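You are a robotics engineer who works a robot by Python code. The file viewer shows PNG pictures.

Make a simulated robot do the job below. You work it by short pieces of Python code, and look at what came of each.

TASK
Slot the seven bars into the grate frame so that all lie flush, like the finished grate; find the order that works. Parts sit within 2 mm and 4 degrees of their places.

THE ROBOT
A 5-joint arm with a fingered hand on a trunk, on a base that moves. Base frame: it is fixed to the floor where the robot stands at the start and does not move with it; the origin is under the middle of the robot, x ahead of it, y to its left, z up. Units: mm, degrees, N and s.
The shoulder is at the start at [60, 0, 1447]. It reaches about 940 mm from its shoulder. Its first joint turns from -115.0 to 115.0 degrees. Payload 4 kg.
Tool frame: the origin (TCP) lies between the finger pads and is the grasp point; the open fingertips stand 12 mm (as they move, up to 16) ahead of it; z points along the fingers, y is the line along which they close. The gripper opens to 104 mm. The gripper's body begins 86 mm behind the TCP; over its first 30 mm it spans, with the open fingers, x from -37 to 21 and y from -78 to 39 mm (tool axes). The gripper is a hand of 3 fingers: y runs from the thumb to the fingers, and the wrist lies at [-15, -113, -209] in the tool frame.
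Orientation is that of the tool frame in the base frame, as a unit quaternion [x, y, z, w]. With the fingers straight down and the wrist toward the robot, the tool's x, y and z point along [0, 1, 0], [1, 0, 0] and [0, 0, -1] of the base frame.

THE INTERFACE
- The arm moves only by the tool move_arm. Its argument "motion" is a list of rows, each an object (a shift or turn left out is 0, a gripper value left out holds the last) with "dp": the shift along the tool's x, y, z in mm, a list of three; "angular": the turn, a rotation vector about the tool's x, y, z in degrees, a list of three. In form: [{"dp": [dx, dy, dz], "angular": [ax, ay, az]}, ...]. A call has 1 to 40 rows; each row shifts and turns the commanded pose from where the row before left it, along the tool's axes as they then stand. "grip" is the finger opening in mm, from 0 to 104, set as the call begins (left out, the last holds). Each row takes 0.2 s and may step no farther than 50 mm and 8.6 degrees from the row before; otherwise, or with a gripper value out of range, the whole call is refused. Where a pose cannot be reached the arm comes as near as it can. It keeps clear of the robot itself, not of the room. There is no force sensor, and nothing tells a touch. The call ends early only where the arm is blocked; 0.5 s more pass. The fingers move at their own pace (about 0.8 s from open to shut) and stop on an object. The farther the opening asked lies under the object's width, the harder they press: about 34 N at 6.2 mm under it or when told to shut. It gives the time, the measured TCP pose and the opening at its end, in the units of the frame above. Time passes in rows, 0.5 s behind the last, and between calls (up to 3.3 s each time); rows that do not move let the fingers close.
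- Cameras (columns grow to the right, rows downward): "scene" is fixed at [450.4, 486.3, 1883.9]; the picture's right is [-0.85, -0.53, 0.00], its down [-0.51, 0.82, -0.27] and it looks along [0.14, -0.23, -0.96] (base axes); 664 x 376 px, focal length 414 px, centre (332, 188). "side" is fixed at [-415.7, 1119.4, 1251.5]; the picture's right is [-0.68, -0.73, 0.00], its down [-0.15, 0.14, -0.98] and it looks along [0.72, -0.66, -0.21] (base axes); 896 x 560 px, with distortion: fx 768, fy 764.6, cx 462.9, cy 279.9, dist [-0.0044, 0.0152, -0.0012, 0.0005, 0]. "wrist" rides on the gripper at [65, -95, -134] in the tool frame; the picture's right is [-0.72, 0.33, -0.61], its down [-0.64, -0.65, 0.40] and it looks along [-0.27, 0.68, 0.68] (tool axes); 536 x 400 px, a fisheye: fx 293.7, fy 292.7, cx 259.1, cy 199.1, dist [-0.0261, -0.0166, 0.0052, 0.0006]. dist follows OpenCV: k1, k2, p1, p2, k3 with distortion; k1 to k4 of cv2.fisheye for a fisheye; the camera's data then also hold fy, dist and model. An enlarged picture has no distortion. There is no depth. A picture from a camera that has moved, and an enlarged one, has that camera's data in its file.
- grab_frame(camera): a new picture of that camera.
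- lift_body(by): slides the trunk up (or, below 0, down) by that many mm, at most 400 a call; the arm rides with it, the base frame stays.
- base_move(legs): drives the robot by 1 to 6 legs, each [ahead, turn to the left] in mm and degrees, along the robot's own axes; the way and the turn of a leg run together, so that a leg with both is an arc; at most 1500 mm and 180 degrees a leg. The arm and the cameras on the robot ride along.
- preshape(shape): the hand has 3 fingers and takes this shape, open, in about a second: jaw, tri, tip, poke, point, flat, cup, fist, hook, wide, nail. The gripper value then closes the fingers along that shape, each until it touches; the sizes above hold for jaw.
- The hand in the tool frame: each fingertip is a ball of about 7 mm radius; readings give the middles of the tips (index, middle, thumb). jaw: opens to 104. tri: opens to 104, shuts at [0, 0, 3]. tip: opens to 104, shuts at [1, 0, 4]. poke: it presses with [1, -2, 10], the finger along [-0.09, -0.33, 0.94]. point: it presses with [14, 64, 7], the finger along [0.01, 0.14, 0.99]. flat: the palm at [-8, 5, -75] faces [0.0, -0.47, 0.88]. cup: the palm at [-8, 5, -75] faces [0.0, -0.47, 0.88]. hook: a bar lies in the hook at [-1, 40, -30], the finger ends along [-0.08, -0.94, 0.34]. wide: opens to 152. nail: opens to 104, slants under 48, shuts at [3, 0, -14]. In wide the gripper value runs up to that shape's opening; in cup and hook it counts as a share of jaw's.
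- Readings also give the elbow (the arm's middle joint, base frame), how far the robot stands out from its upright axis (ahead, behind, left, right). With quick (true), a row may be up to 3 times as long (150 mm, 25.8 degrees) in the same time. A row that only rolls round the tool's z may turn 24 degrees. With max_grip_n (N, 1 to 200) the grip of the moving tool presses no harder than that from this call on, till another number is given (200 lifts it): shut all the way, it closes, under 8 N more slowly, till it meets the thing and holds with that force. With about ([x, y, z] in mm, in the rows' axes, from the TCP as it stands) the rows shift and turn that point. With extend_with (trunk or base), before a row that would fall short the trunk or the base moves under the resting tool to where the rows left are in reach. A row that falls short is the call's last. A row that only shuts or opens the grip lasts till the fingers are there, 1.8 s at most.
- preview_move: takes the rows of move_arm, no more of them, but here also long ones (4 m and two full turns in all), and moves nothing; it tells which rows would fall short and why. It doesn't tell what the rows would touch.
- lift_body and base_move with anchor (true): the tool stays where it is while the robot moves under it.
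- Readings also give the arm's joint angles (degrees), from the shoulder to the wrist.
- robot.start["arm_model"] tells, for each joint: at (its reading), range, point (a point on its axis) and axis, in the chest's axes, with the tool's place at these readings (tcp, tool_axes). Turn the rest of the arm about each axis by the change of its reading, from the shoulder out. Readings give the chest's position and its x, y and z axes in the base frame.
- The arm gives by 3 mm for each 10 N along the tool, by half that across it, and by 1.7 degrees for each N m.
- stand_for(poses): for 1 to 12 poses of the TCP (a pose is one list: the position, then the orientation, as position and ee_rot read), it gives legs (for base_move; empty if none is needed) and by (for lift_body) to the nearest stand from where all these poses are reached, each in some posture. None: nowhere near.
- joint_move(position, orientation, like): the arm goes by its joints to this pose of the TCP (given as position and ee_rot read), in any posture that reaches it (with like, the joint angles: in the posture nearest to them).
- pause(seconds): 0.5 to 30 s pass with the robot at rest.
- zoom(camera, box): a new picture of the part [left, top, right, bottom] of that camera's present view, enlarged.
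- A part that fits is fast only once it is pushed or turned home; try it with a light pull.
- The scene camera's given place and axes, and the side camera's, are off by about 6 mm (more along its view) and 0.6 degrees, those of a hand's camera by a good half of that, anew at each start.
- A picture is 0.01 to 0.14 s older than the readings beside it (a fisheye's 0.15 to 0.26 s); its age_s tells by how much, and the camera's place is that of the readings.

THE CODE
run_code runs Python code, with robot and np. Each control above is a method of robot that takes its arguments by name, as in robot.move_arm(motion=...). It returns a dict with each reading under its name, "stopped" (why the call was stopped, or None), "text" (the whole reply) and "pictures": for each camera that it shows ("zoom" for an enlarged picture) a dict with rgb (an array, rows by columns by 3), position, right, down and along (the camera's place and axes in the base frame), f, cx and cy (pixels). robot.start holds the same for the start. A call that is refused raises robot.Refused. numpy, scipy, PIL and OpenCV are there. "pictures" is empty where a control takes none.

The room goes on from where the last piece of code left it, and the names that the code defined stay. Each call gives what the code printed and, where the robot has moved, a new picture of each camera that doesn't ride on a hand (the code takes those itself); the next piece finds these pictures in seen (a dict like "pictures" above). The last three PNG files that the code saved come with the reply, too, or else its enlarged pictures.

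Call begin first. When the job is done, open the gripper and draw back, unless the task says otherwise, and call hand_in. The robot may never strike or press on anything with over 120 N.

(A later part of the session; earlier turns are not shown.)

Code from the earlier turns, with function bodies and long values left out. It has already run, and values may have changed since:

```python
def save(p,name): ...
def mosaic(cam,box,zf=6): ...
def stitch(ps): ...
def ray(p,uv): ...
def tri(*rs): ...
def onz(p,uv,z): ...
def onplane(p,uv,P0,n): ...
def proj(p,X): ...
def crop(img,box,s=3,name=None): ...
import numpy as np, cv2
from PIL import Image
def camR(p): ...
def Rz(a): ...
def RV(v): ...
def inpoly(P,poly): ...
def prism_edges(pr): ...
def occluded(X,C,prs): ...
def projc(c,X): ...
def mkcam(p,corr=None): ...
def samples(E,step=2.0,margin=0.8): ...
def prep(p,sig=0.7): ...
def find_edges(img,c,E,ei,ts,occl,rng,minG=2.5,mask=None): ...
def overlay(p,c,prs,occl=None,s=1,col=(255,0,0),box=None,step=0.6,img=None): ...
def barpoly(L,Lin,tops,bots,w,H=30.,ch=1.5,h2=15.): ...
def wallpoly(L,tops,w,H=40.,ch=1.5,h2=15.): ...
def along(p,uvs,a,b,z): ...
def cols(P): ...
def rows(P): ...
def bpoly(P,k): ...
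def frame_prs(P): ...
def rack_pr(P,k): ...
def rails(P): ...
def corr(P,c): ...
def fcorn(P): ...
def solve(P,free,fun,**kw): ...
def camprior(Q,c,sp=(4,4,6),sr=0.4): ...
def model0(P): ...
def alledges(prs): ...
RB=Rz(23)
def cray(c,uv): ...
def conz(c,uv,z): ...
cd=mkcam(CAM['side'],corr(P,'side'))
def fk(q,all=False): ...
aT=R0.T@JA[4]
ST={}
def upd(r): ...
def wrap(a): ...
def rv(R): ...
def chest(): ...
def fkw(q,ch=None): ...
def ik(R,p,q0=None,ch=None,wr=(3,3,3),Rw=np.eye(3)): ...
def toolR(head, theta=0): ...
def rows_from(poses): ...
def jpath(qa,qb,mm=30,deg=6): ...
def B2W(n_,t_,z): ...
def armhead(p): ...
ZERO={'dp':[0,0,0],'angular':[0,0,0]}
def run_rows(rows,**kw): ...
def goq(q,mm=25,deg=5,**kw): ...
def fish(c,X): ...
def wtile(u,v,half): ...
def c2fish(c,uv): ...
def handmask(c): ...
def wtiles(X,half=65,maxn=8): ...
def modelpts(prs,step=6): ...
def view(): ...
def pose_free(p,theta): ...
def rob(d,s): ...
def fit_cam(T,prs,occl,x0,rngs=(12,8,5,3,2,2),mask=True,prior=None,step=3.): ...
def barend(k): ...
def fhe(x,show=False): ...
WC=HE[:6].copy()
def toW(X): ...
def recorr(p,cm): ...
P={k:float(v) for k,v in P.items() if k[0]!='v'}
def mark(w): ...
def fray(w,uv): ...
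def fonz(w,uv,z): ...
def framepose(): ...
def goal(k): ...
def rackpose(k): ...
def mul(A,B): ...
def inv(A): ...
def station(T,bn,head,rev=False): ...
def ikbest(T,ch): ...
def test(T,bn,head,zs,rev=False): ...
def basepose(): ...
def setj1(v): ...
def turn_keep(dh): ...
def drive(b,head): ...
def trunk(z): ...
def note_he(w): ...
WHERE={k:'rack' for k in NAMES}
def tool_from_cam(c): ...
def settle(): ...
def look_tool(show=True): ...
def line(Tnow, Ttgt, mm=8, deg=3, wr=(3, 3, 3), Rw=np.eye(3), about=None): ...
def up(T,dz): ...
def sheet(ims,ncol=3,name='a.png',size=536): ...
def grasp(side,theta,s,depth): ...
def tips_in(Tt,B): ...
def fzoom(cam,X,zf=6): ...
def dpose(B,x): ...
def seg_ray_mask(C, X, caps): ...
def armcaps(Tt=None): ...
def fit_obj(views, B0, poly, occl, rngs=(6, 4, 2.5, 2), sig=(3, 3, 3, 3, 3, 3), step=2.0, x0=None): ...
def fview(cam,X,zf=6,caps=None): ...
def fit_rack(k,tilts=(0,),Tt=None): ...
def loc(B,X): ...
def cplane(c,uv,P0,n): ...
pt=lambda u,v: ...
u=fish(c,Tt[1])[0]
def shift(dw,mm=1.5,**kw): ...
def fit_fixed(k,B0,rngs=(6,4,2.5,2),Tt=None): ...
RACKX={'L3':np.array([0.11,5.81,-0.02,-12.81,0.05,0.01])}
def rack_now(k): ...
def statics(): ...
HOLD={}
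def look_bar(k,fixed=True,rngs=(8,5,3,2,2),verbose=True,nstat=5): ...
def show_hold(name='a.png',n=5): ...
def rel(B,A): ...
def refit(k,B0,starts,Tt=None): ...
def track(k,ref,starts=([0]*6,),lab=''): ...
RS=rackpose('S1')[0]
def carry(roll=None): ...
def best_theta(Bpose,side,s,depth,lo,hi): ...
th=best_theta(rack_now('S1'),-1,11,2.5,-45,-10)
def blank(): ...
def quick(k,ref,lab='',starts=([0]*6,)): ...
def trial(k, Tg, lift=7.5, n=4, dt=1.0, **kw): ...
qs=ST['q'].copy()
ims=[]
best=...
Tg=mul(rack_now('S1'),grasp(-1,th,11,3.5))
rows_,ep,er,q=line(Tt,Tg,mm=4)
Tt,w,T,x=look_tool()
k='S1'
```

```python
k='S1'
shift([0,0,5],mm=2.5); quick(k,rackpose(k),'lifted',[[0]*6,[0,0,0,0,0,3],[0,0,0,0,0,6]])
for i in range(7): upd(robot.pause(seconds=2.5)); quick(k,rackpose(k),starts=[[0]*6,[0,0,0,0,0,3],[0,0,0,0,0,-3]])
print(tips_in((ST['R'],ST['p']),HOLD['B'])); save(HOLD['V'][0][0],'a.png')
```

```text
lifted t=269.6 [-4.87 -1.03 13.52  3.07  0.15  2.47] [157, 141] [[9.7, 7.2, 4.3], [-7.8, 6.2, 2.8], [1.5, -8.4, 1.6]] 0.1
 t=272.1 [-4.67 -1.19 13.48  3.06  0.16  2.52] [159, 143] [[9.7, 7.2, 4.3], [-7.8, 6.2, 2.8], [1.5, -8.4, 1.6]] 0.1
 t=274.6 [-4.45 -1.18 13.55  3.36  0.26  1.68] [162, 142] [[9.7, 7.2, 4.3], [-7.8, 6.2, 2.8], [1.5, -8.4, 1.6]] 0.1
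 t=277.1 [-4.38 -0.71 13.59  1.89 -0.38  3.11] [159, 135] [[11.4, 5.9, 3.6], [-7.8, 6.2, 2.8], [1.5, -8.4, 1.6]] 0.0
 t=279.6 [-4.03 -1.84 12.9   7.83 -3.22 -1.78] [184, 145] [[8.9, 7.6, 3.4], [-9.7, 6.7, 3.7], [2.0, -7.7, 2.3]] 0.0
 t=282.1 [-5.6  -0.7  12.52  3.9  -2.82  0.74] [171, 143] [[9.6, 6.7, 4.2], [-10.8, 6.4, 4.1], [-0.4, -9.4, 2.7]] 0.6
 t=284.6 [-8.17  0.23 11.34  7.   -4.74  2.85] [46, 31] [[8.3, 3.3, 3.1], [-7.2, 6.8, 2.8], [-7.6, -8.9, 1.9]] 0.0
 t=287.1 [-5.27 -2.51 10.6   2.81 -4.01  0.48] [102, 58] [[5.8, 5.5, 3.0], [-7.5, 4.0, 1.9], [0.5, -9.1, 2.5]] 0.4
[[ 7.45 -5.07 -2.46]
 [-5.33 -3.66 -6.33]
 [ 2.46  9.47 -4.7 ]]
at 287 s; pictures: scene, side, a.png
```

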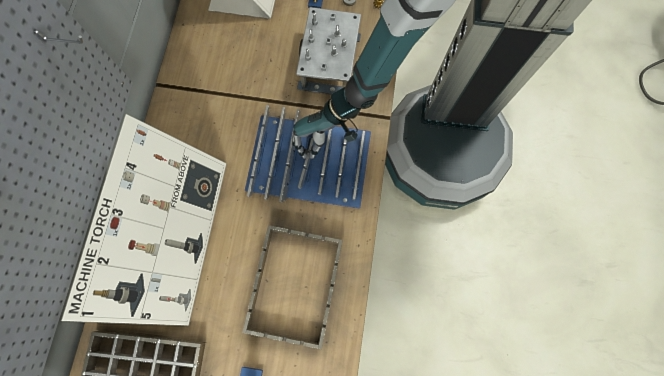

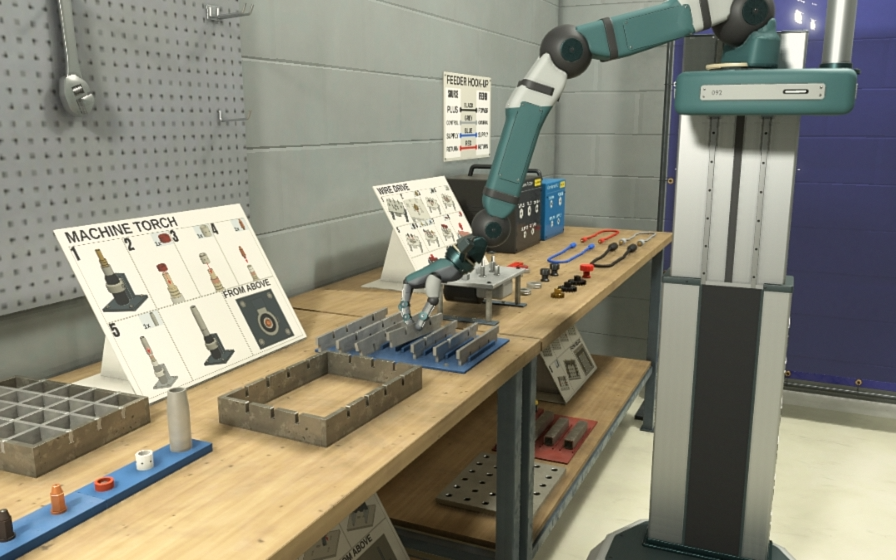

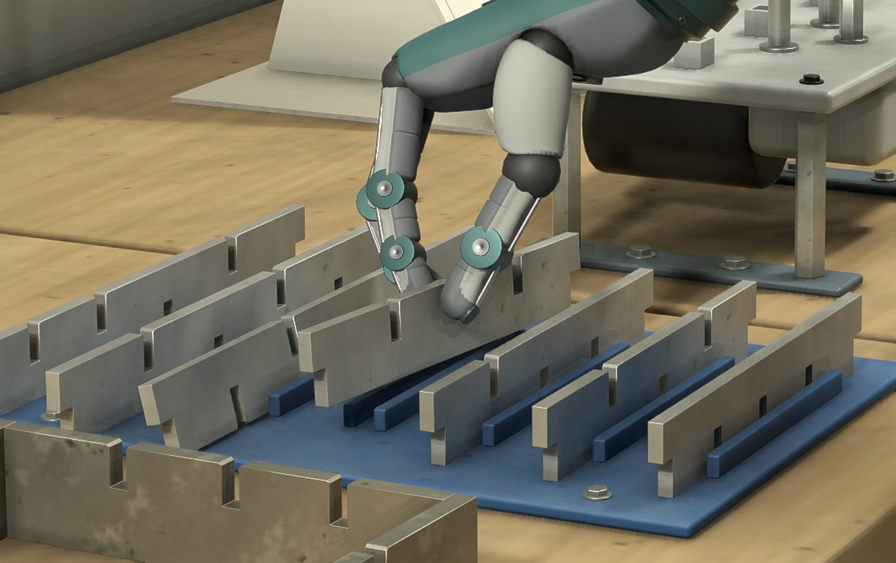

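```python
def wide(k,ref,cen,lab='',ys=(-8,-4,0,4,8),ps=(0,),rs=(0,)):
    HOLD['G']=mul(inv((ST['R'],ST['p'])),cen)
    return quick(k,ref,lab,[[0,0,0,r_,p_,y_] for y_ in ys for p_ in ps for r_ in rs])
B=wide(k,rackpose(k),dpose(rackpose(k),[-5,-1.5,11,4,-4,-2]),ys=(-6,-3,0),ps=(-2,0),rs=(0,4)); print(tips_in((ST['R'],ST['p']),B))
run_rows([ZERO],max_grip_n=10)
B=wide(k,rackpose(k),B,ys=(-3,0,3,6),rs=(0,-4)); print(tips_in((ST['R'],ST['p']),B))
pr=B+(bpoly(P,'S1'),6.); V=HOLD['V']; Image.fromarray(overlay(V[0][0],V[0][1],[pr],step=1.5)).save('a.png')
```

```text
t=287.1 [-5.48  0.7  12.2   3.33 -1.51 -5.3 ] [184, 139] [[5.8, 5.5, 3.0], [-7.5, 4.0, 1.9], [0.5, -9.1, 2.5]] 0.4
[[ 8.49 -7.56 -3.53]
 [-4.2  -7.48 -7.93]
 [ 2.14  6.39 -6.09]]
 t=287.8 [-5.95  0.28 11.19  1.56 -1.24  0.27] [171, 142] [[10.6, 5.7, 3.6], [-9.4, 6.2, 3.1], [-0.1, -9.9, 3.2]] 0.5
[[12.81 -8.09 -1.31]
 [-5.66 -8.7  -8.98]
 [ 2.99  7.45 -5.8 ]]
at 288 s; pictures: scene, side, a.png
```

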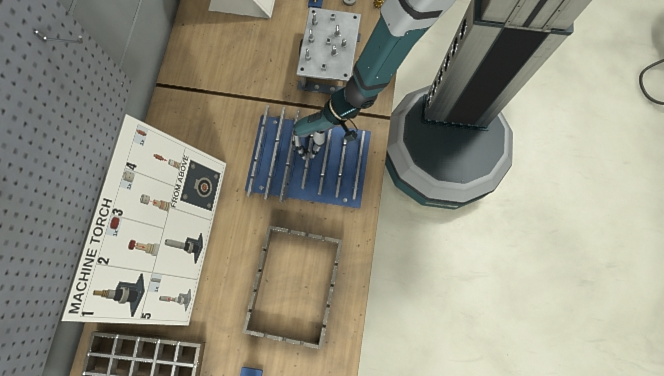

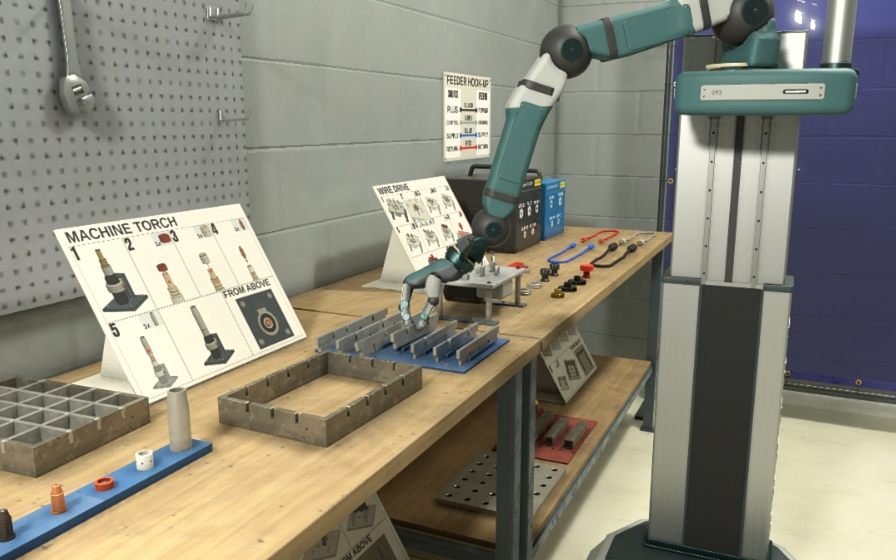

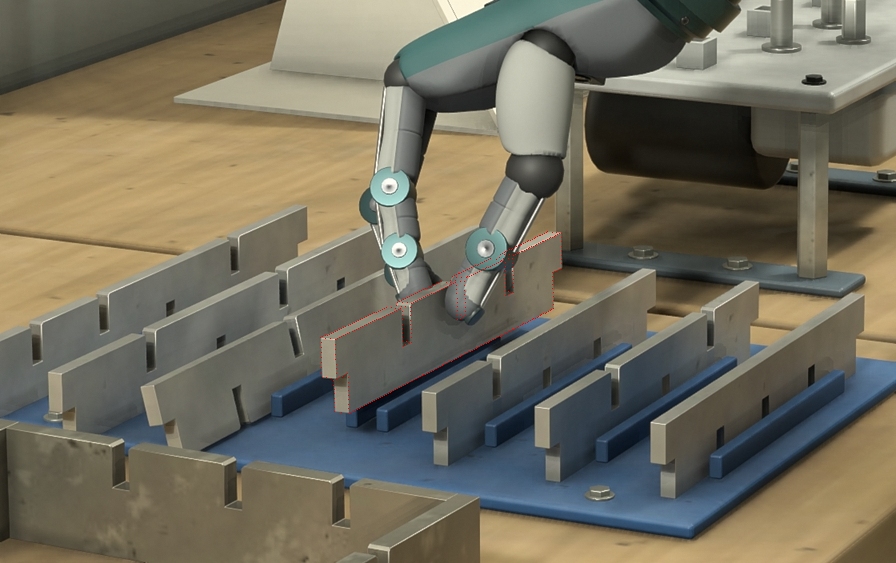

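```python
Tn=(ST['R'],ST['p']); r1,_,_,_=line(Tn,(Tn[0],Tn[1]+RS@[0,-1.1,-1]),mm=3); 
rows_=r1+[{'dp':[float(v) for v in ST['R'].T@[0,0,-2.5]],'angular':[0,0,0]}]*2
run_rows(rows_); B=wide(k,rackpose(k),mul((ST['R'],ST['p']),HOLD['G']),ys=(0,),ps=(0,-2,2)); print(tips_in((ST['R'],ST['p']),B))
pr=B+(bpoly(P,'S1'),6.); V=HOLD['V']; Image.fromarray(overlay(V[0][0],V[0][1],[pr],step=1.5)).save('a.png')
```

```text
t=288.8 [-5.64 -0.44  3.77  0.9  -0.08  0.76] [129, 120] [[9.1, 6.0, 3.6], [-9.4, 6.2, 3.1], [-0.1, -9.9, 3.2]] 0.9
[[ 9.98 -8.33 -1.36]
 [-6.98 -8.41 -8.77]
 [ 1.74  7.63 -5.23]]
at 289 s; pictures: scene, side, a.png
```

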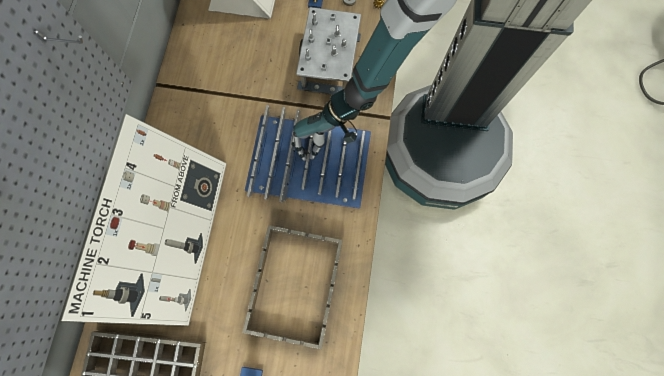

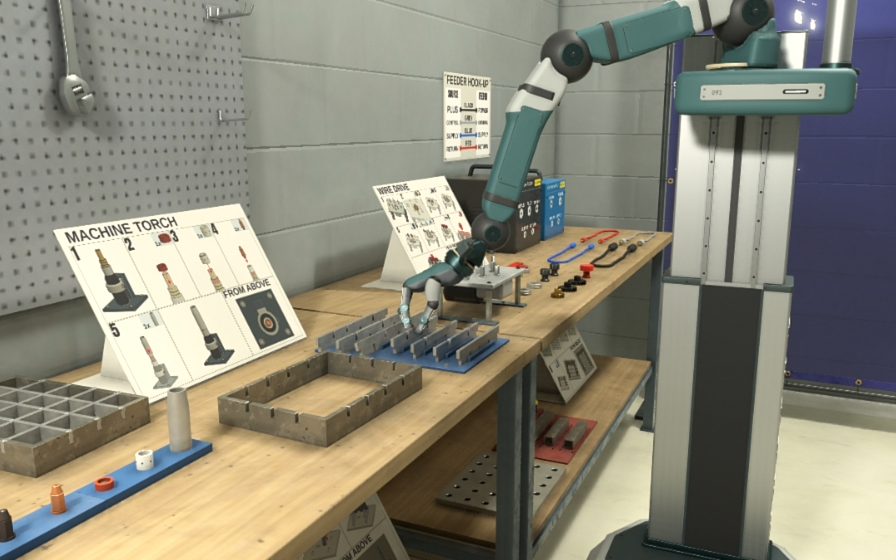

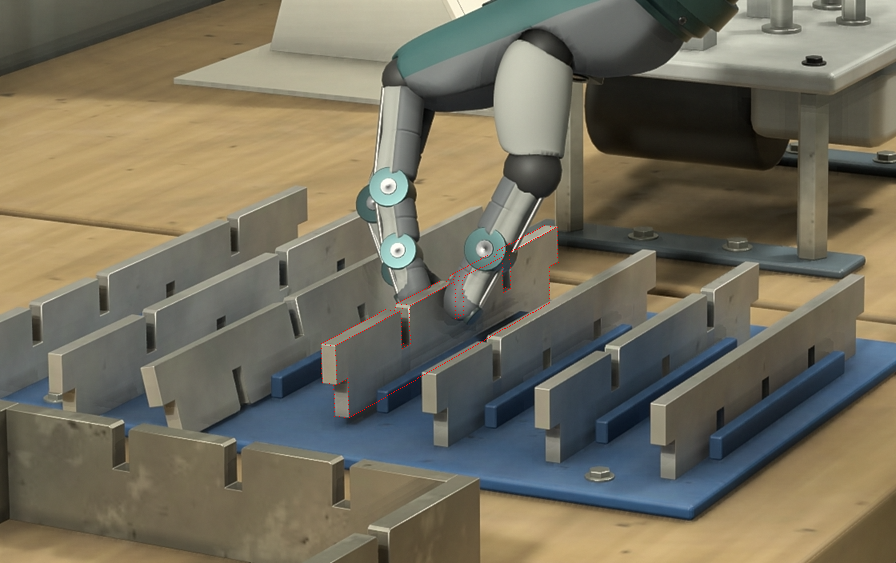

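```python
def seat(k,Gf,open_=11):
    # bar stands in the rack; fingers loosely round it; bring the tool to the grasp
    run_rows([ZERO]*2,grip=open_); settle(); settle()
    B=wide(k,rackpose(k),dpose(rackpose(k),[rel(HOLD['B'],rackpose(k))[0],0,0,0,0,0]),'rack',ys=(0,),rs=(0,-6,6)); RACKX[k]=rel(B,rackpose(k)); WHERE[k]='rack'
    Bu=dpose(rackpose(k),[RACKX[k][0],0,0,0,0,0]); Tg=mul(Bu,Gf)
    for it in range(2):
        Tt,w,T,x=look_tool()
        if np.linalg.norm(Tt[1]-Tg[1])<0.5: break
        rows_,ep,er,q=line(Tt,Tg,mm=3); run_rows(rows_+[ZERO])
    return Bu
shift([0,0,-3.3],mm=1.5); HOLD['B']=mul((ST['R'],ST['p']),HOLD['G'])
Bu=seat(k,grasp(-1,th,2.0,4.5))
run_rows([ZERO]*5,grip=0,max_grip_n=9); WHERE[k]='hand'; HOLD['G']=mul(inv((ST['R'],ST['p'])),Bu); quick(k,rackpose(k),'closed')
shift([0,0,6.5],mm=2.5); quick(k,rackpose(k),'lifted',[[0]*6,[0,0,-1,0,-2.5,0]])
for i in range(8): upd(robot.pause(seconds=3.5)); quick(k,rackpose(k))
print(tips_in((ST['R'],ST['p']),HOLD['B'])); save(HOLD['V'][0][0],'a.png')
```

```text
rack t=292.2 [-5.07 -0.39  0.12 -0.23 -0.05  0.44] [138, 162] [[8.7, 12.0, 4.8], [-8.5, 12.6, 3.5], [-0.5, -14.1, 2.7]] 10.6
inl 909 1235 vision-reading: dp(bench) [-0.7  -1.06 -0.25] dr [-0.06  0.01  0.01]
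inl 972 1326 vision-reading: dp(bench) [ 0.44 -0.66 -0.77] dr [-0.04 -0.08 -0.03]
closed t=296.6 [-5.29 -0.28  0.03 -0.13 -0.07  0.72] [126, 132] [[8.5, 8.0, 4.8], [-8.3, 8.3, 4.0], [-0.1, -9.0, 2.7]] 1.6
lifted t=297.9 [-7.02 -0.37  6.57  0.85 -4.28  1.29] [142, 144] [[9.1, 7.7, 3.9], [-9.3, 7.7, 4.0], [-0.1, -9.0, 2.7]] 2.8
 t=301.4 [-6.76 -0.4   6.51  0.88 -4.11  1.26] [142, 140] [[9.1, 7.7, 3.9], [-9.3, 7.7, 4.0], [-0.1, -9.0, 2.7]] 2.5
 t=304.9 [-6.74  0.17  6.43 -0.39 -4.05  1.25] [144, 138] [[8.8, 7.0, 4.5], [-9.2, 6.3, 3.0], [-0.1, -9.0, 2.7]] 2.3
 t=308.4 [-6.76  0.03  6.42 -0.08 -4.05  1.25] [143, 140] [[8.8, 7.0, 4.5], [-9.2, 8.4, 3.9], [-0.1, -9.0, 2.7]] 2.7
 t=311.9 [-6.79  0.03  6.41 -0.12 -4.05  1.24] [140, 142] [[8.8, 7.0, 4.5], [-9.2, 8.4, 3.9], [-0.1, -9.0, 2.7]] 2.7
 t=315.4 [-6.78  0.02  6.41 -0.1  -4.06  1.25] [144, 141] [[8.8, 7.0, 4.5], [-9.2, 8.4, 3.9], [-0.1, -9.0, 2.7]] 2.7
 t=318.9 [-6.65 -0.04  6.45  0.04 -4.06  1.25] [140, 138] [[8.8, 7.0, 4.5], [-9.2, 8.4, 3.9], [-0.1, -9.0, 2.7]] 2.7
 t=322.4 [-6.62 -0.22  6.35  0.47 -4.29  1.25] [144, 139] [[8.8, 7.0, 4.5], [-9.2, 8.4, 3.9], [-0.1, -9.0, 2.7]] 2.3
 t=325.9 [-6.7  -0.32  6.36  0.69 -4.28  1.25] [146, 142] [[8.8, 7.0, 4.5], [-9.2, 8.4, 3.9], [-0.1, -9.0, 2.7]] 2.5
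[[ 13.5   -9.73  -4.65]
 [ -3.5  -10.68 -10.67]
 [  5.08   6.52  -6.48]]
at 326 s; pictures: scene, side, a.png
```

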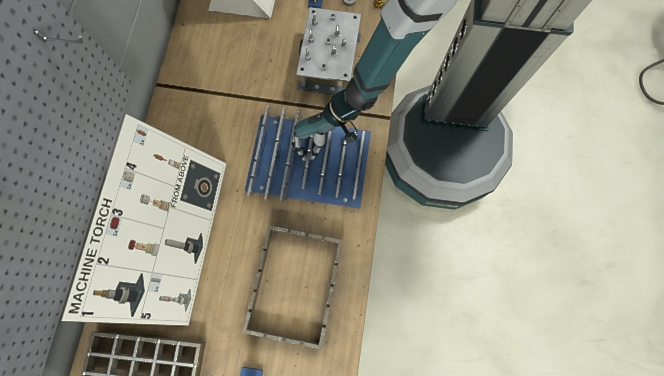

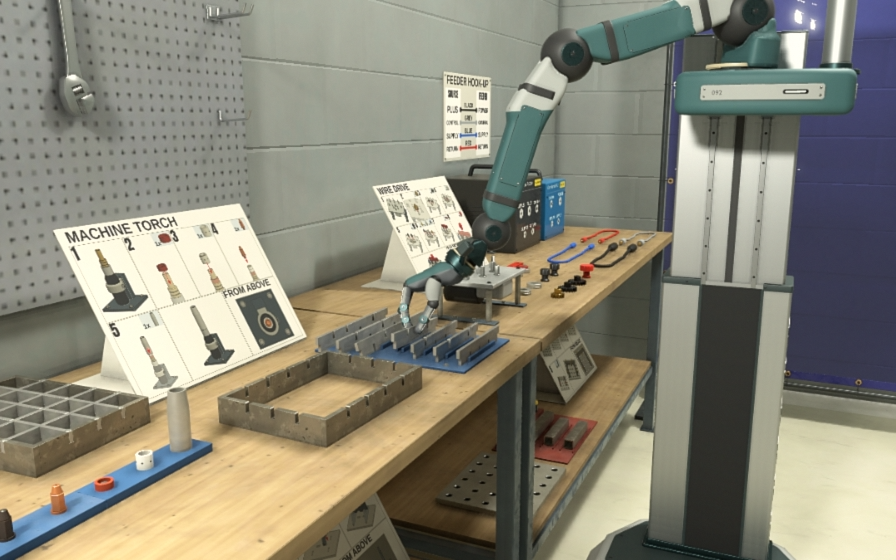

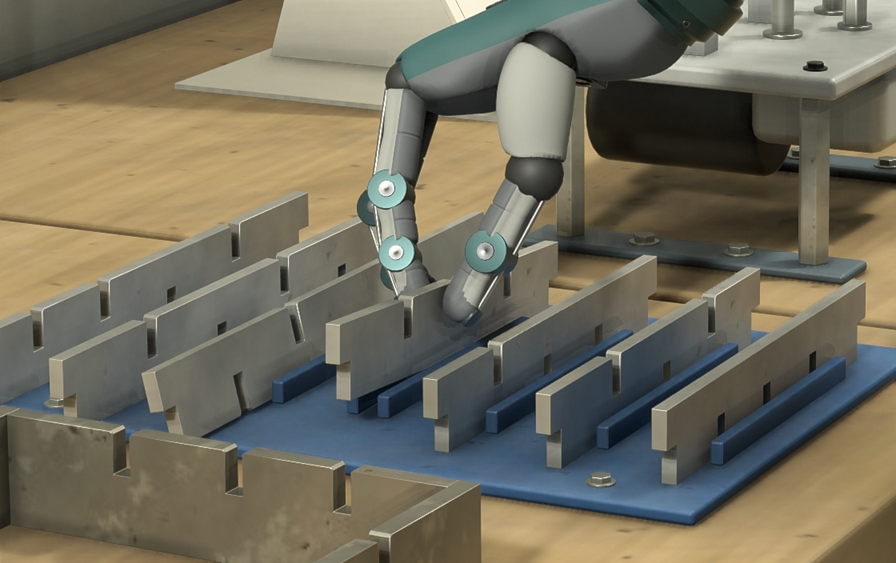

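```python
for i in range(3):
    shift([0,0,3],mm=1.5); quick(k,rackpose(k),'lifted',[[0]*6,[0,0,0,0,-2,0],[0,0,0,0,-1,2]])
    upd(robot.pause(seconds=3)); quick(k,rackpose(k),starts=[[0]*6,[0,0,0,0,-2,0],[0,0,0,0,0,2]])
print(tips_in((ST['R'],ST['p']),HOLD['B'])); save(HOLD['V'][0][0],'a.png')
```

```text
lifted t=326.5 [-5.96  0.25  9.04  1.11 -5.46  2.02] [150, 145] [[8.8, 7.0, 4.5], [-9.2, 8.4, 3.9], [-0.1, -9.0, 2.7]] 2.5
 t=329.5 [-6.14  0.42  8.72  0.57 -5.38  1.93] [152, 146] [[8.8, 7.0, 4.5], [-9.2, 8.4, 3.9], [-0.1, -9.0, 2.7]] 2.4
lifted t=330.2 [-7.34  0.3  11.    1.14 -6.11  2.21] [153, 150] [[8.8, 7.0, 4.5], [-9.2, 8.4, 3.9], [-0.1, -9.0, 2.7]] 2.4
 t=333.2 [-6.75  0.18 11.34  1.28 -5.88  2.11] [160, 149] [[8.8, 7.0, 4.5], [-9.2, 8.4, 3.9], [-0.1, -9.0, 2.7]] 2.4
lifted t=333.9 [-6.45 -0.47 14.58  2.48 -5.88  2.17] [174, 148] [[8.3, 8.3, 4.6], [-9.1, 7.9, 3.6], [-0.1, -9.0, 2.7]] 2.1
 t=336.9 [-6.31 -0.33 14.82  1.78 -4.5   3.6 ] [169, 146] [[8.3, 7.0, 4.5], [-8.8, 7.8, 2.6], [-0.1, -9.0, 2.7]] 2.1
[[12.97 -8.7  -3.92]
 [-3.68 -8.46 -8.34]
 [ 5.65  7.81 -5.85]]
at 337 s; pictures: scene, side, a.png
```

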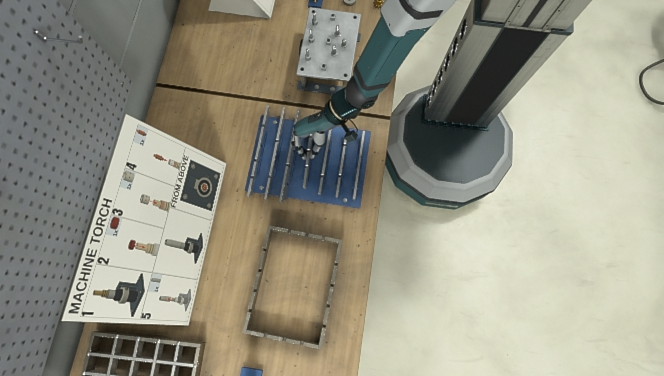

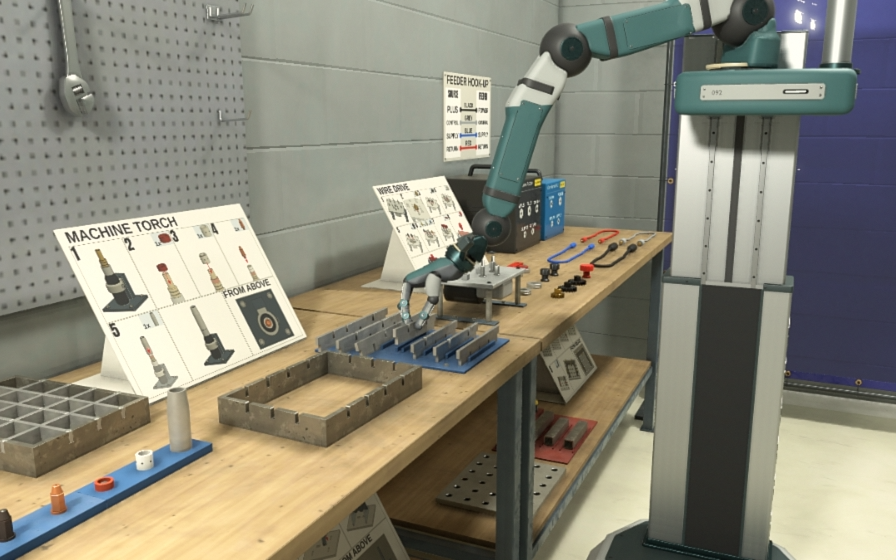

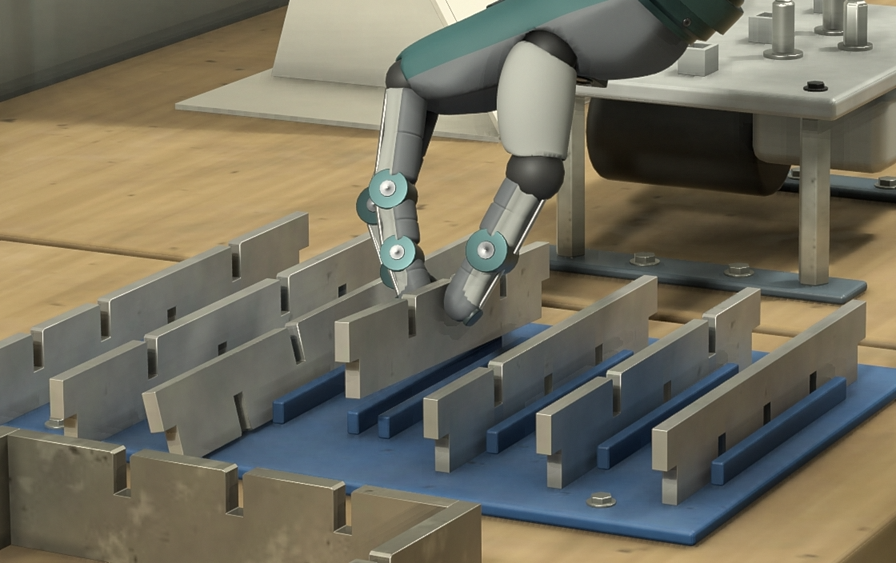

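```python
def ptl(B,ref,pl): return ref[0].T@(B[0]@np.array(pl,float)+B[1]-ref[1])
def nudge(ref,d,mm=1.5,**kw):
    Tn=(ST['R'],ST['p']); rows_,ep,er,q=line(Tn,(Tn[0],Tn[1]+ref[0]@np.array(d,float)),mm=mm); return run_rows(rows_,**kw)
ref=rackpose(k); st=[[0]*6,[0,0,0,0,1.5,0],[0,0,0,0,0,-2]]
e=ptl(HOLD['B'],ref,[-52,0,-29.8]); print(e); nudge(ref,[0,-e[1],0]); B=quick(k,ref,starts=st)
e=ptl(B,ref,[-52,0,-29.8]); print(e); nudge(ref,[0,-e[1],-4]); B=quick(k,ref,starts=st)
e=ptl(B,ref,[-52,0,-29.8]); e2=ptl(B,ref,[0,0,-29.8]); print(e,e2)
if e[2]<-22:
    nudge(ref,[0,-e2[1],0]); B=quick(k,ref,starts=st); e2=ptl(B,ref,[0,0,-29.8]); print(e2,ptl(B,ref,[58,0,-29.8]))
    nudge(ref,[0,-e2[1],-5]); B=quick(k,ref,starts=st); print(ptl(B,ref,[-58,0,-29.8]),ptl(B,ref,[58,0,-29.8]))
save(HOLD['V'][0][0],'a.png')
```

```text
[-55.74  -2.53 -19.  ]
 t=337.6 [-6.72  2.67 15.    1.81 -4.98  3.66] [164, 142] [[8.3, 7.0, 4.5], [-8.8, 7.8, 2.6], [-0.1, -9.0, 2.7]] 2.3
[-55.86   0.44 -19.24]
 t=338.6 [-6.86  2.8  10.67 -1.6  -4.72  3.19] [155, 138] [[8.3, 7.0, 4.5], [-8.8, 7.8, 2.6], [-0.1, -9.0, 2.7]] 2.3
[-56.13  -0.91 -23.25] [ -4.39   2.04 -19.01]
 t=339.3 [-6.57  0.54 10.52  0.96 -4.74  2.3 ] [159, 145] [[8.3, 7.0, 4.5], [-8.8, 7.8, 2.6], [-0.1, -9.0, 2.7]] 2.5
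[ -4.12   1.09 -19.17] [ 53.64   3.37 -14.36]
 t=340.4 [-6.36 -0.    5.39 -0.42 -3.63  1.02] [135, 139] [[8.3, 7.0, 4.5], [-8.8, 7.8, 2.6], [-0.1, -9.0, 2.7]] 2.5
[-62.34  -1.25 -28.02] [ 53.41   0.85 -20.68]
at 340 s; pictures: scene, side, a.png
```

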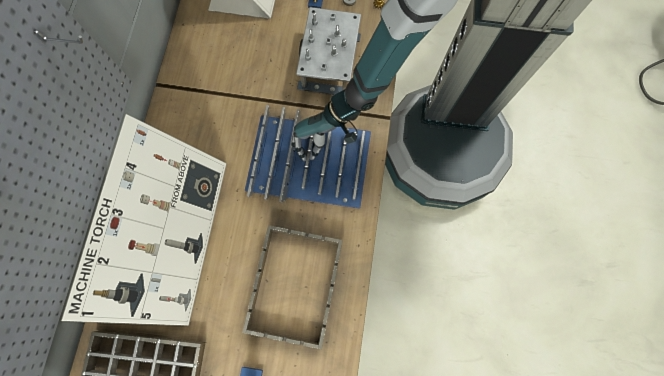

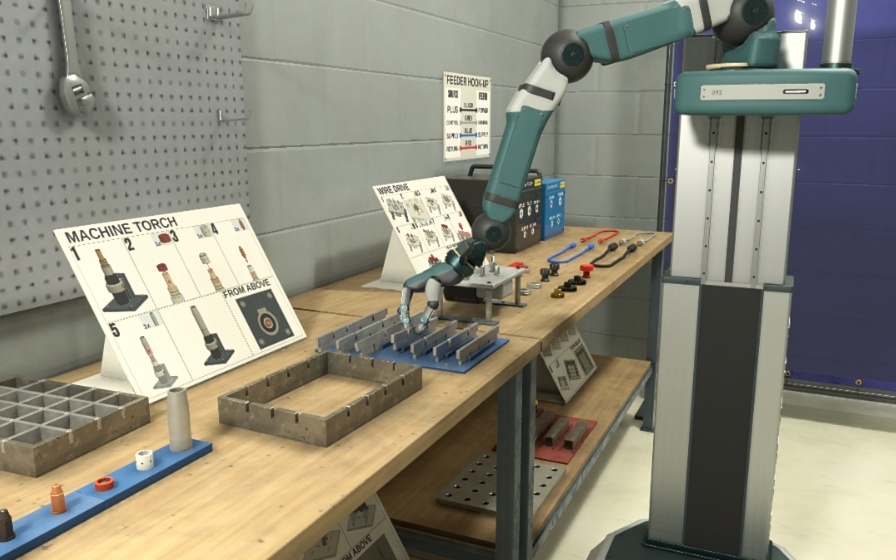

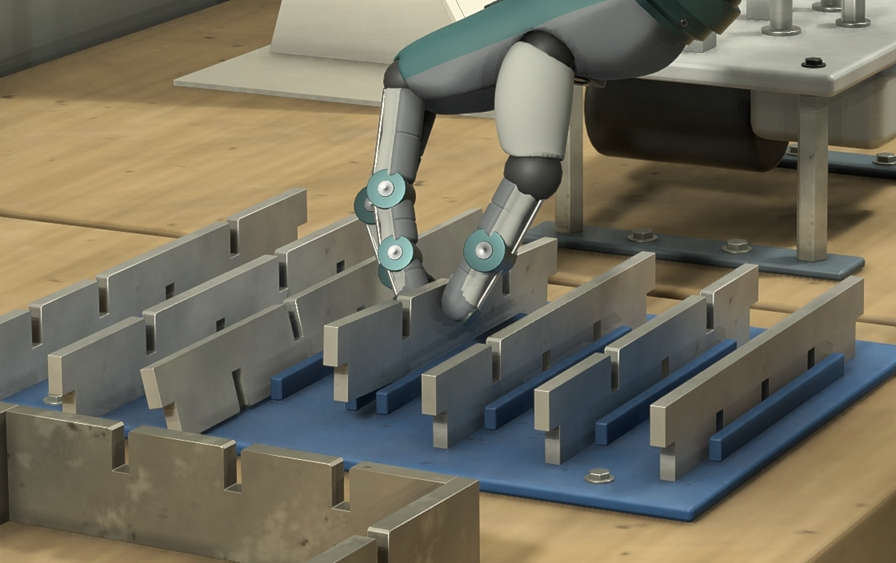

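```python
nudge(ref,[0,-0.3,-5]); HOLD['B']=mul((ST['R'],ST['p']),HOLD['G'])
Bu=seat(k,grasp(-1,th,-5.8,4.6))
run_rows([ZERO]*5,grip=0,max_grip_n=11); WHERE[k]='hand'; HOLD['G']=mul(inv((ST['R'],ST['p'])),Bu); quick(k,rackpose(k),'closed')
st=[[0]*6,[0,0,0,0,2.5,0],[0,0,0,0,-2,0]]
shift([0,0,6.5],mm=2.5); quick(k,rackpose(k),'lifted',st)
for i in range(2): upd(robot.pause(seconds=3.5)); quick(k,rackpose(k))
shift([0,0,4],mm=2.5); quick(k,rackpose(k),'lifted',st)
for i in range(2): upd(robot.pause(seconds=3.5)); quick(k,rackpose(k),starts=st)
print(tips_in((ST['R'],ST['p']),HOLD['B'])); save(HOLD['V'][0][0],'a.png')
```

```text
rack t=343.9 [-5.82 -0.05  0.02 -0.42 -0.08  0.86] [130, 153] [[7.9, 13.1, 4.4], [-8.8, 12.4, 3.8], [0.0, -12.7, 2.8]] 10.6
inl 930 1270 vision-reading: dp(bench) [-0.4  -0.13 -0.29] dr [ 0.08 -0.09  0.05]
inl 924 1269 vision-reading: dp(bench) [-0.33  0.34 -0.56] dr [-0.01  0.07 -0.02]
closed t=348.1 [-5.92 -2.2   0.31  3.16 -0.28  0.03] [124, 157] [[9.1, 7.8, 4.5], [-9.3, 10.9, 3.1], [-0.2, -7.3, 2.5]] 2.9
lifted t=349.4 [-6.76  0.21  6.2  -0.59 -0.5  -0.82] [136, 149] [[9.1, 7.8, 4.5], [-8.9, 7.3, 3.1], [-0.2, -7.3, 2.5]] 2.6
 t=352.9 [-6.52 -0.22  6.06 -0.35  0.56 -0.76] [135, 142] [[9.6, 6.6, 3.9], [-8.9, 7.3, 3.1], [-0.2, -7.3, 2.5]] 2.2
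 t=356.4 [-6.16 -0.18  6.33 -0.18  0.26 -0.26] [137, 153] [[9.6, 6.6, 3.9], [-7.8, 7.9, 4.4], [0.9, -7.8, 1.6]] 2.2
lifted t=357.2 [-5.39  0.84 10.23  0.04  0.23 -0.14] [171, 150] [[9.6, 6.6, 3.9], [-7.8, 7.9, 4.4], [0.9, -7.8, 1.6]] 2.2
 t=360.7 [-5.75  0.35 10.35  0.5  -0.72  0.86] [167, 152] [[9.6, 6.6, 3.9], [-8.9, 8.4, 5.1], [0.9, -7.8, 1.6]] 2.2
 t=364.2 [-6.17  0.99 10.    0.07 -0.4   3.94] [167, 154] [[7.9, 6.2, 4.1], [-8.9, 8.4, 5.1], [-0.4, -8.6, 1.9]] 1.9
[[  3.97  -8.88  -4.54]
 [-11.01  -9.94 -12.46]
 [ -3.31   6.53  -6.04]]
at 364 s; pictures: scene, side, a.png
```

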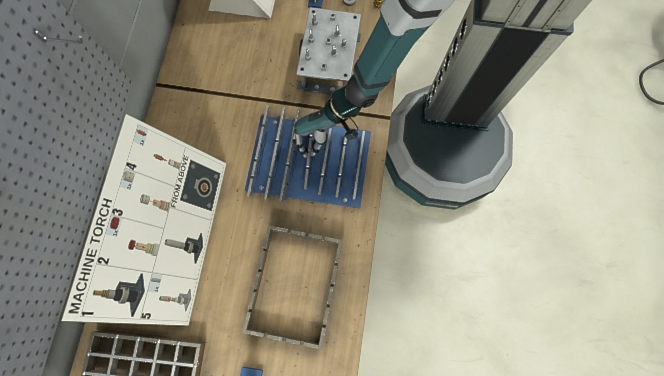

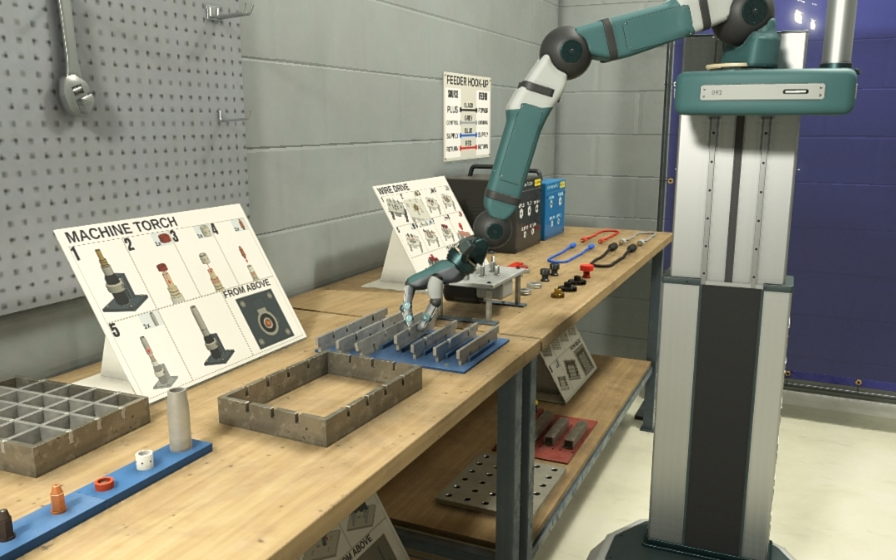

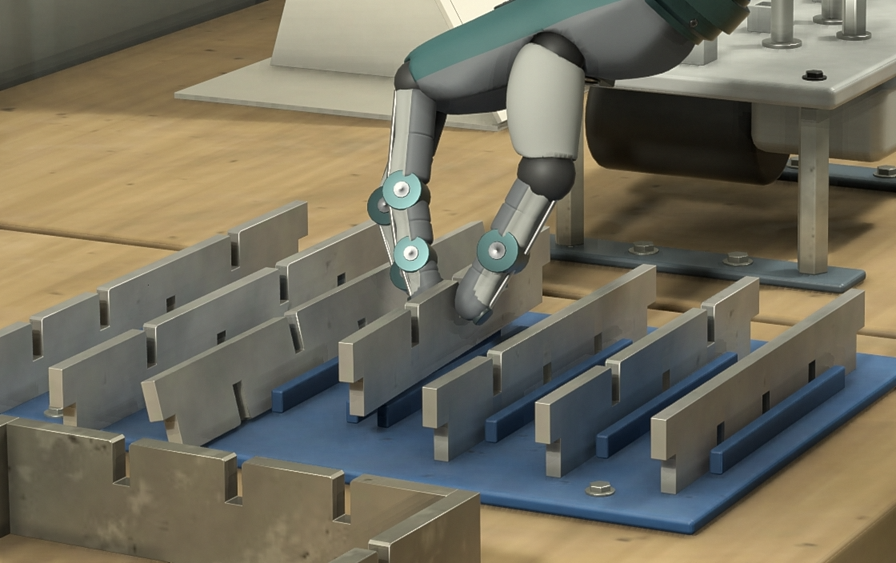

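```python
st=[[0]*6,[0,0,0,0,0,2.5],[0,0,0,0,0,-2.5]]
for i in range(12): upd(robot.pause(seconds=1.0)); quick(k,rackpose(k),starts=st)
print(tips_in((ST['R'],ST['p']),HOLD['B'])); save(HOLD['V'][0][0],'a.png')
```

```text
t=365.2 [-6.16  1.   10.02  0.12 -0.4   3.93] [168, 152] [[7.9, 6.2, 4.1], [-8.9, 8.4, 5.1], [-0.4, -8.6, 1.9]] 1.9
 t=366.2 [-6.16  1.   10.03  0.1  -0.39  3.93] [168, 150] [[7.9, 6.2, 4.1], [-8.9, 8.4, 5.1], [-0.4, -8.6, 1.9]] 1.9
 t=367.2 [-5.9   0.97  9.9  -0.22 -0.29  2.97] [169, 154] [[7.9, 6.2, 4.1], [-8.9, 8.4, 5.1], [-0.4, -8.6, 3.0]] 1.4
 t=368.2 [-5.9   0.97  9.89 -0.22 -0.28  2.97] [170, 156] [[7.9, 6.2, 4.1], [-8.9, 8.4, 5.1], [-0.4, -8.6, 3.0]] 1.4
 t=369.2 [-5.88  0.98  9.91 -0.21 -0.28  2.97] [167, 153] [[7.9, 6.2, 4.1], [-8.9, 8.4, 5.1], [-0.4, -8.6, 3.0]] 1.4
 t=370.2 [-5.9   0.98  9.9  -0.21 -0.28  2.97] [167, 155] [[7.9, 6.2, 4.1], [-8.9, 8.4, 5.1], [-0.4, -8.6, 3.0]] 1.4
 t=371.2 [-6.03  1.06  9.66 -1.16 -0.49  3.26] [172, 150] [[7.9, 6.2, 4.1], [-8.9, 8.4, 5.1], [-0.4, -8.6, 3.0]] 0.4
 t=372.2 [-6.08  1.07  9.6  -1.15 -0.48  3.26] [169, 150] [[7.9, 6.2, 4.1], [-8.9, 8.4, 5.1], [-0.4, -8.6, 3.0]] 0.4
 t=373.2 [-6.08  1.07  9.6  -1.15 -0.48  3.26] [167, 148] [[7.9, 6.2, 4.1], [-8.9, 8.4, 5.1], [-0.4, -8.6, 3.0]] 0.4
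 t=374.2 [-6.07  1.07  9.66 -1.16 -0.48  3.25] [170, 151] [[7.9, 6.2, 4.1], [-8.9, 8.4, 5.1], [-0.4, -8.6, 3.0]] 0.4
 t=375.2 [-6.03  1.07  9.67 -1.13 -0.48  3.25] [168, 149] [[7.9, 6.2, 4.1], [-8.9, 8.4, 5.1], [-0.4, -8.6, 3.0]] 0.4
 t=376.2 [-6.06  0.84  9.78 -0.39 -0.85  4.11] [167, 155] [[7.9, 6.2, 4.1], [-8.6, 9.6, 5.2], [-0.4, -8.6, 3.0]] 0.9
[[  3.82  -8.7   -4.32]
 [-11.   -10.87 -12.1 ]
 [ -2.98   6.71  -6.64]]
at 376 s; pictures: scene, side, a.png
```

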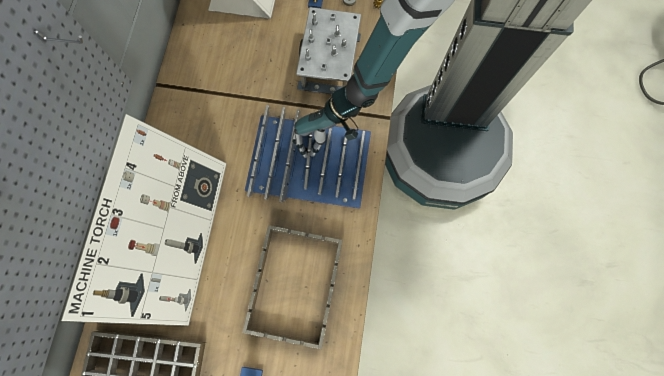

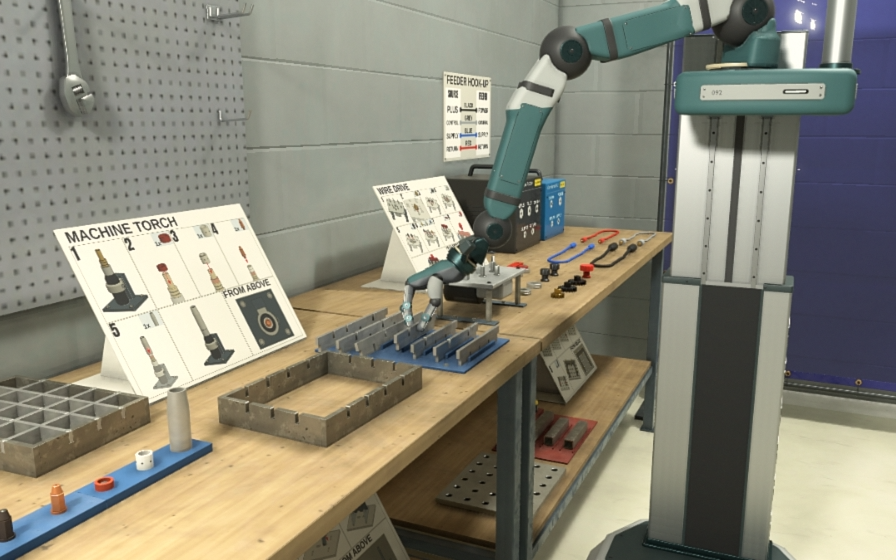

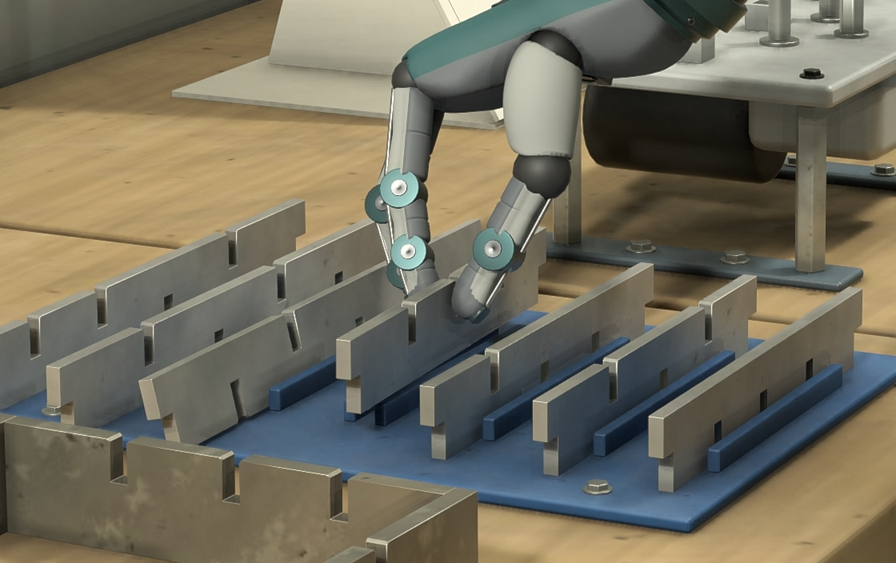

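```python
def inhand(k,starts=([0]*6,),lab='',show=False):
    poly=bpoly(P,k); Tt=(ST['R'],ST['p']); B0=mul(Tt,HOLD['G'])
    w,T=wtiles(modelpts([B0+(poly,6.)],5),half=70,maxn=3); c=mkcam(w,WC); Tt=tool_from_cam(c); B0=mul(Tt,HOLD['G'])
    V=[(z,mkcam(z,WC),handmask(mkcam(z,WC))) for z in T]; best=None
    for x0 in starts:
        res=fit_obj(V,dpose(B0,x0),poly,[],rngs=(24,16,10,6,3,2),sig=(2,2,2,6,6,6)); sc=sum(i for i,_ in res[2])
        if best is None or sc>best[0]: best=(sc,res)
    res=best[1]; HOLD['G']=mul(inv(Tt),res[0]); HOLD['B']=res[0]
    print(lab,'t=%.1f'%ST['r']['clock'],'change',rel(res[0],B0),res[2],'tips',tips_in(Tt,res[0]).round(1).tolist())
    if show: sheet([w['rgb']]+[overlay(z,c_,[res[0]+(poly,6.)],step=0.8) for z,c_,m in V[:2]],size=450)
    return res[0]
ST3=[[0]*6,[0,0,0,0,0,3],[0,0,0,0,0,-3],[0,0,0,0,3,0],[0,0,0,0,-3,0]]
def carry_keep(r=480,z=1085,mm=14):
    # same lean of the hand; TCP at radius r from the shoulder's axis
    Rc,pc,h=chest(); s=pc+Rc@[60,0,0]; d=np.r_[(ST['p']-s)[:2],0]; a=ST['R']@aT; ah=np.r_[a[:2],0]; ah/=np.linalg.norm(ah); ah*=np.sign(ah@d)
    p=ST['p']+ah*(r-d@ah); p[2]=z; rows_,ep,er,q=line((ST['R'],ST['p']),(ST['R'],p),mm=mm); assert np.linalg.norm(ep)<1 and np.linalg.norm(er)<1,(ep,er); run_rows(rows_)
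shift([0,0,60],mm=6); inhand(k,ST3,'up')
shift([0,0,60],mm=12); carry_keep(); print(ST['q'],ST['p']@RB); inhand(k,ST3,'carry',True)
Tp=mul(goal('S1'),grasp(-1,-33,-5,5)); test(Tp,205,23,1250)
```

```text
up t=378.8 change [ 1.   -1.1   1.16  0.55 -1.23 -0.72] [(98, 112), (34, 35)] tips [[3.0, -8.2, -4.2], [-12.2, -10.0, -12.9], [-4.7, 7.1, -6.6]]
[ 62.4  52.9 126.9 -43.6  37.6] [ 601.97 -153.51 1083.3 ]
carry t=383.5 change [ 0.56  0.27 -0.13 -0.26  1.17 -1.33] [(101, 121), (35, 37)] tips [[2.7, -8.4, -4.0], [-11.8, -8.8, -11.1], [-4.9, 8.0, -7.5]]
  base [205.   819.99   0.  ] L 557 q [ 56.63  74.98  73.01 -15.92  47.18] err 0.00 0.01
at 383 s; pictures: scene, side, a.png
```

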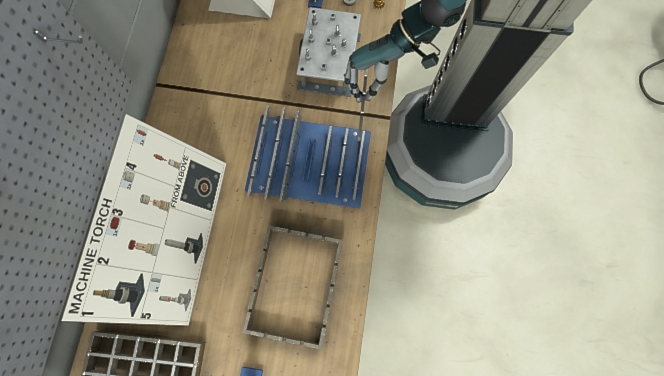

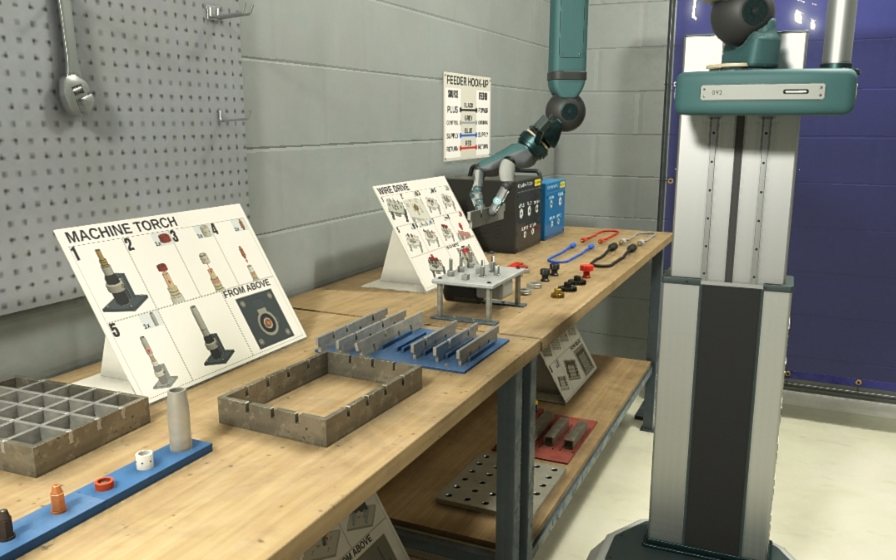

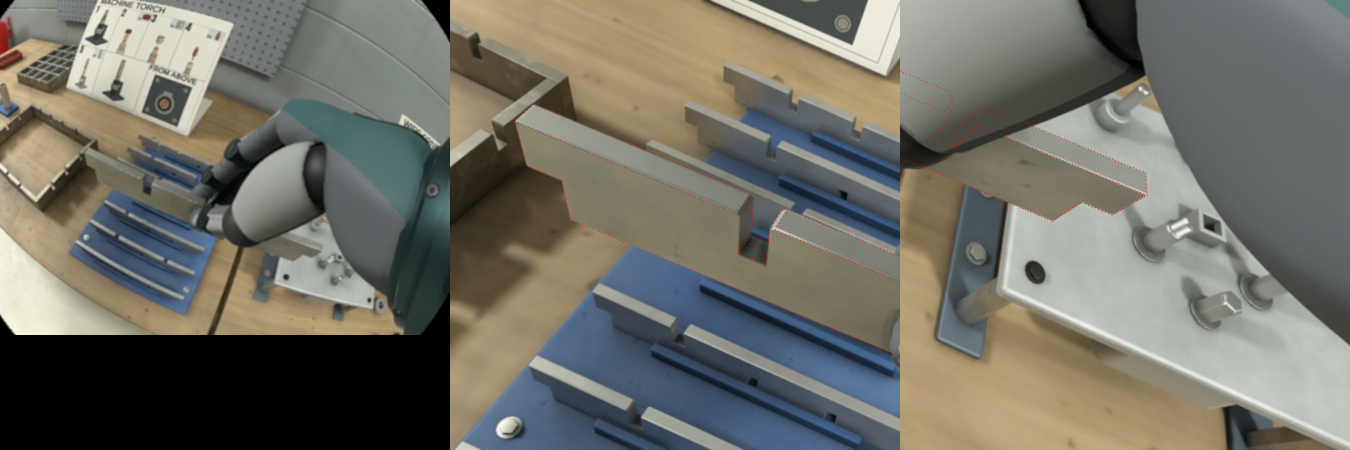

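```python
def setj1(v):
    q=ST['q'].copy(); q[0]=v; run_rows(rows_from(jpath(ST['q'],q,mm=30,deg=4)))
def turn_keep(dh,lo=-42,hi=42):
    for it in range(12):
        if abs(dh)<0.05: break
        h=chest()[2]; rel_=wrap(h-ST['q'][0]-23); room=(hi-rel_) if dh>0 else (rel_-lo)
        if room<min(abs(dh),12)-0.5:
            want=max(lo,hi-dh) if dh>0 else min(hi,lo-dh)
            setj1(np.clip(wrap(h-23-want),-108,108)); continue
        s=np.sign(dh)*min(abs(dh),room+0.6); upd(robot.base_move(legs=[[0,float(s)]])); dh-=s
def straight(b,frac=1.0):
    p,h=basepose(); d=np.array(b)-p; a=np.degrees(np.arctan2(d[1],d[0])); L=np.linalg.norm(d)
    if abs(wrap(a-h))>90: a=wrap(a+180); L=-L
    assert abs(wrap(a-h))<12
    legs=([[0,float(wrap(a-h))]] if abs(wrap(a-h))>0.25 else [])+[[float(L*frac),0]]
    upd(robot.base_move(legs=legs)); p,h=basepose(); print('base',np.r_[p,0]@RB,'heading %.2f'%h)
b,L=station(Tp,205,23)
setj1(105); straight(b,0.55); inhand(k,ST3,'mid'); straight(b); inhand(k,ST3,'end')
turn_keep(wrap(23-chest()[2]),-50,2); inhand(k,ST3,'turned',True); print(np.r_[basepose()[0],0]@RB,basepose()[1],ST['q'],ST['p']@RB)
```

```text
base [198.75 225.36   0.  ] heading 112.61
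mid t=390.5 change [ 0.33 -0.24 -0.35  0.54  1.77 -2.2 ] [(103, 122), (39, 39)] tips [[2.8, -8.1, -3.5], [-12.3, -9.1, -12.7], [-4.2, 6.1, -7.3]]
base [206.74 820.01   0.  ] heading 112.01
end t=394.2 change [-0.12 -0.08 -0.07  0.1  -0.19  0.13] [(102, 120), (37, 39)] tips [[2.9, -8.0, -3.5], [-12.3, -9.0, -12.5], [-4.1, 6.2, -7.3]]
turned t=404.4 change [ 0.49  1.23 -0.25 -2.71 -2.49  5.15] [(111, 123), (28, 34)] tips [[1.8, -8.1, -3.3], [-14.2, -8.4, -12.1], [-6.5, 5.4, -5.8]]
[207.51 819.79   0.  ] 24.273724257442577 [ 51.3  52.4 127.5 -43.6  37.6] [ 599.11  474.97 1086.2 ]
at 404 s; pictures: scene, side, a.png
```

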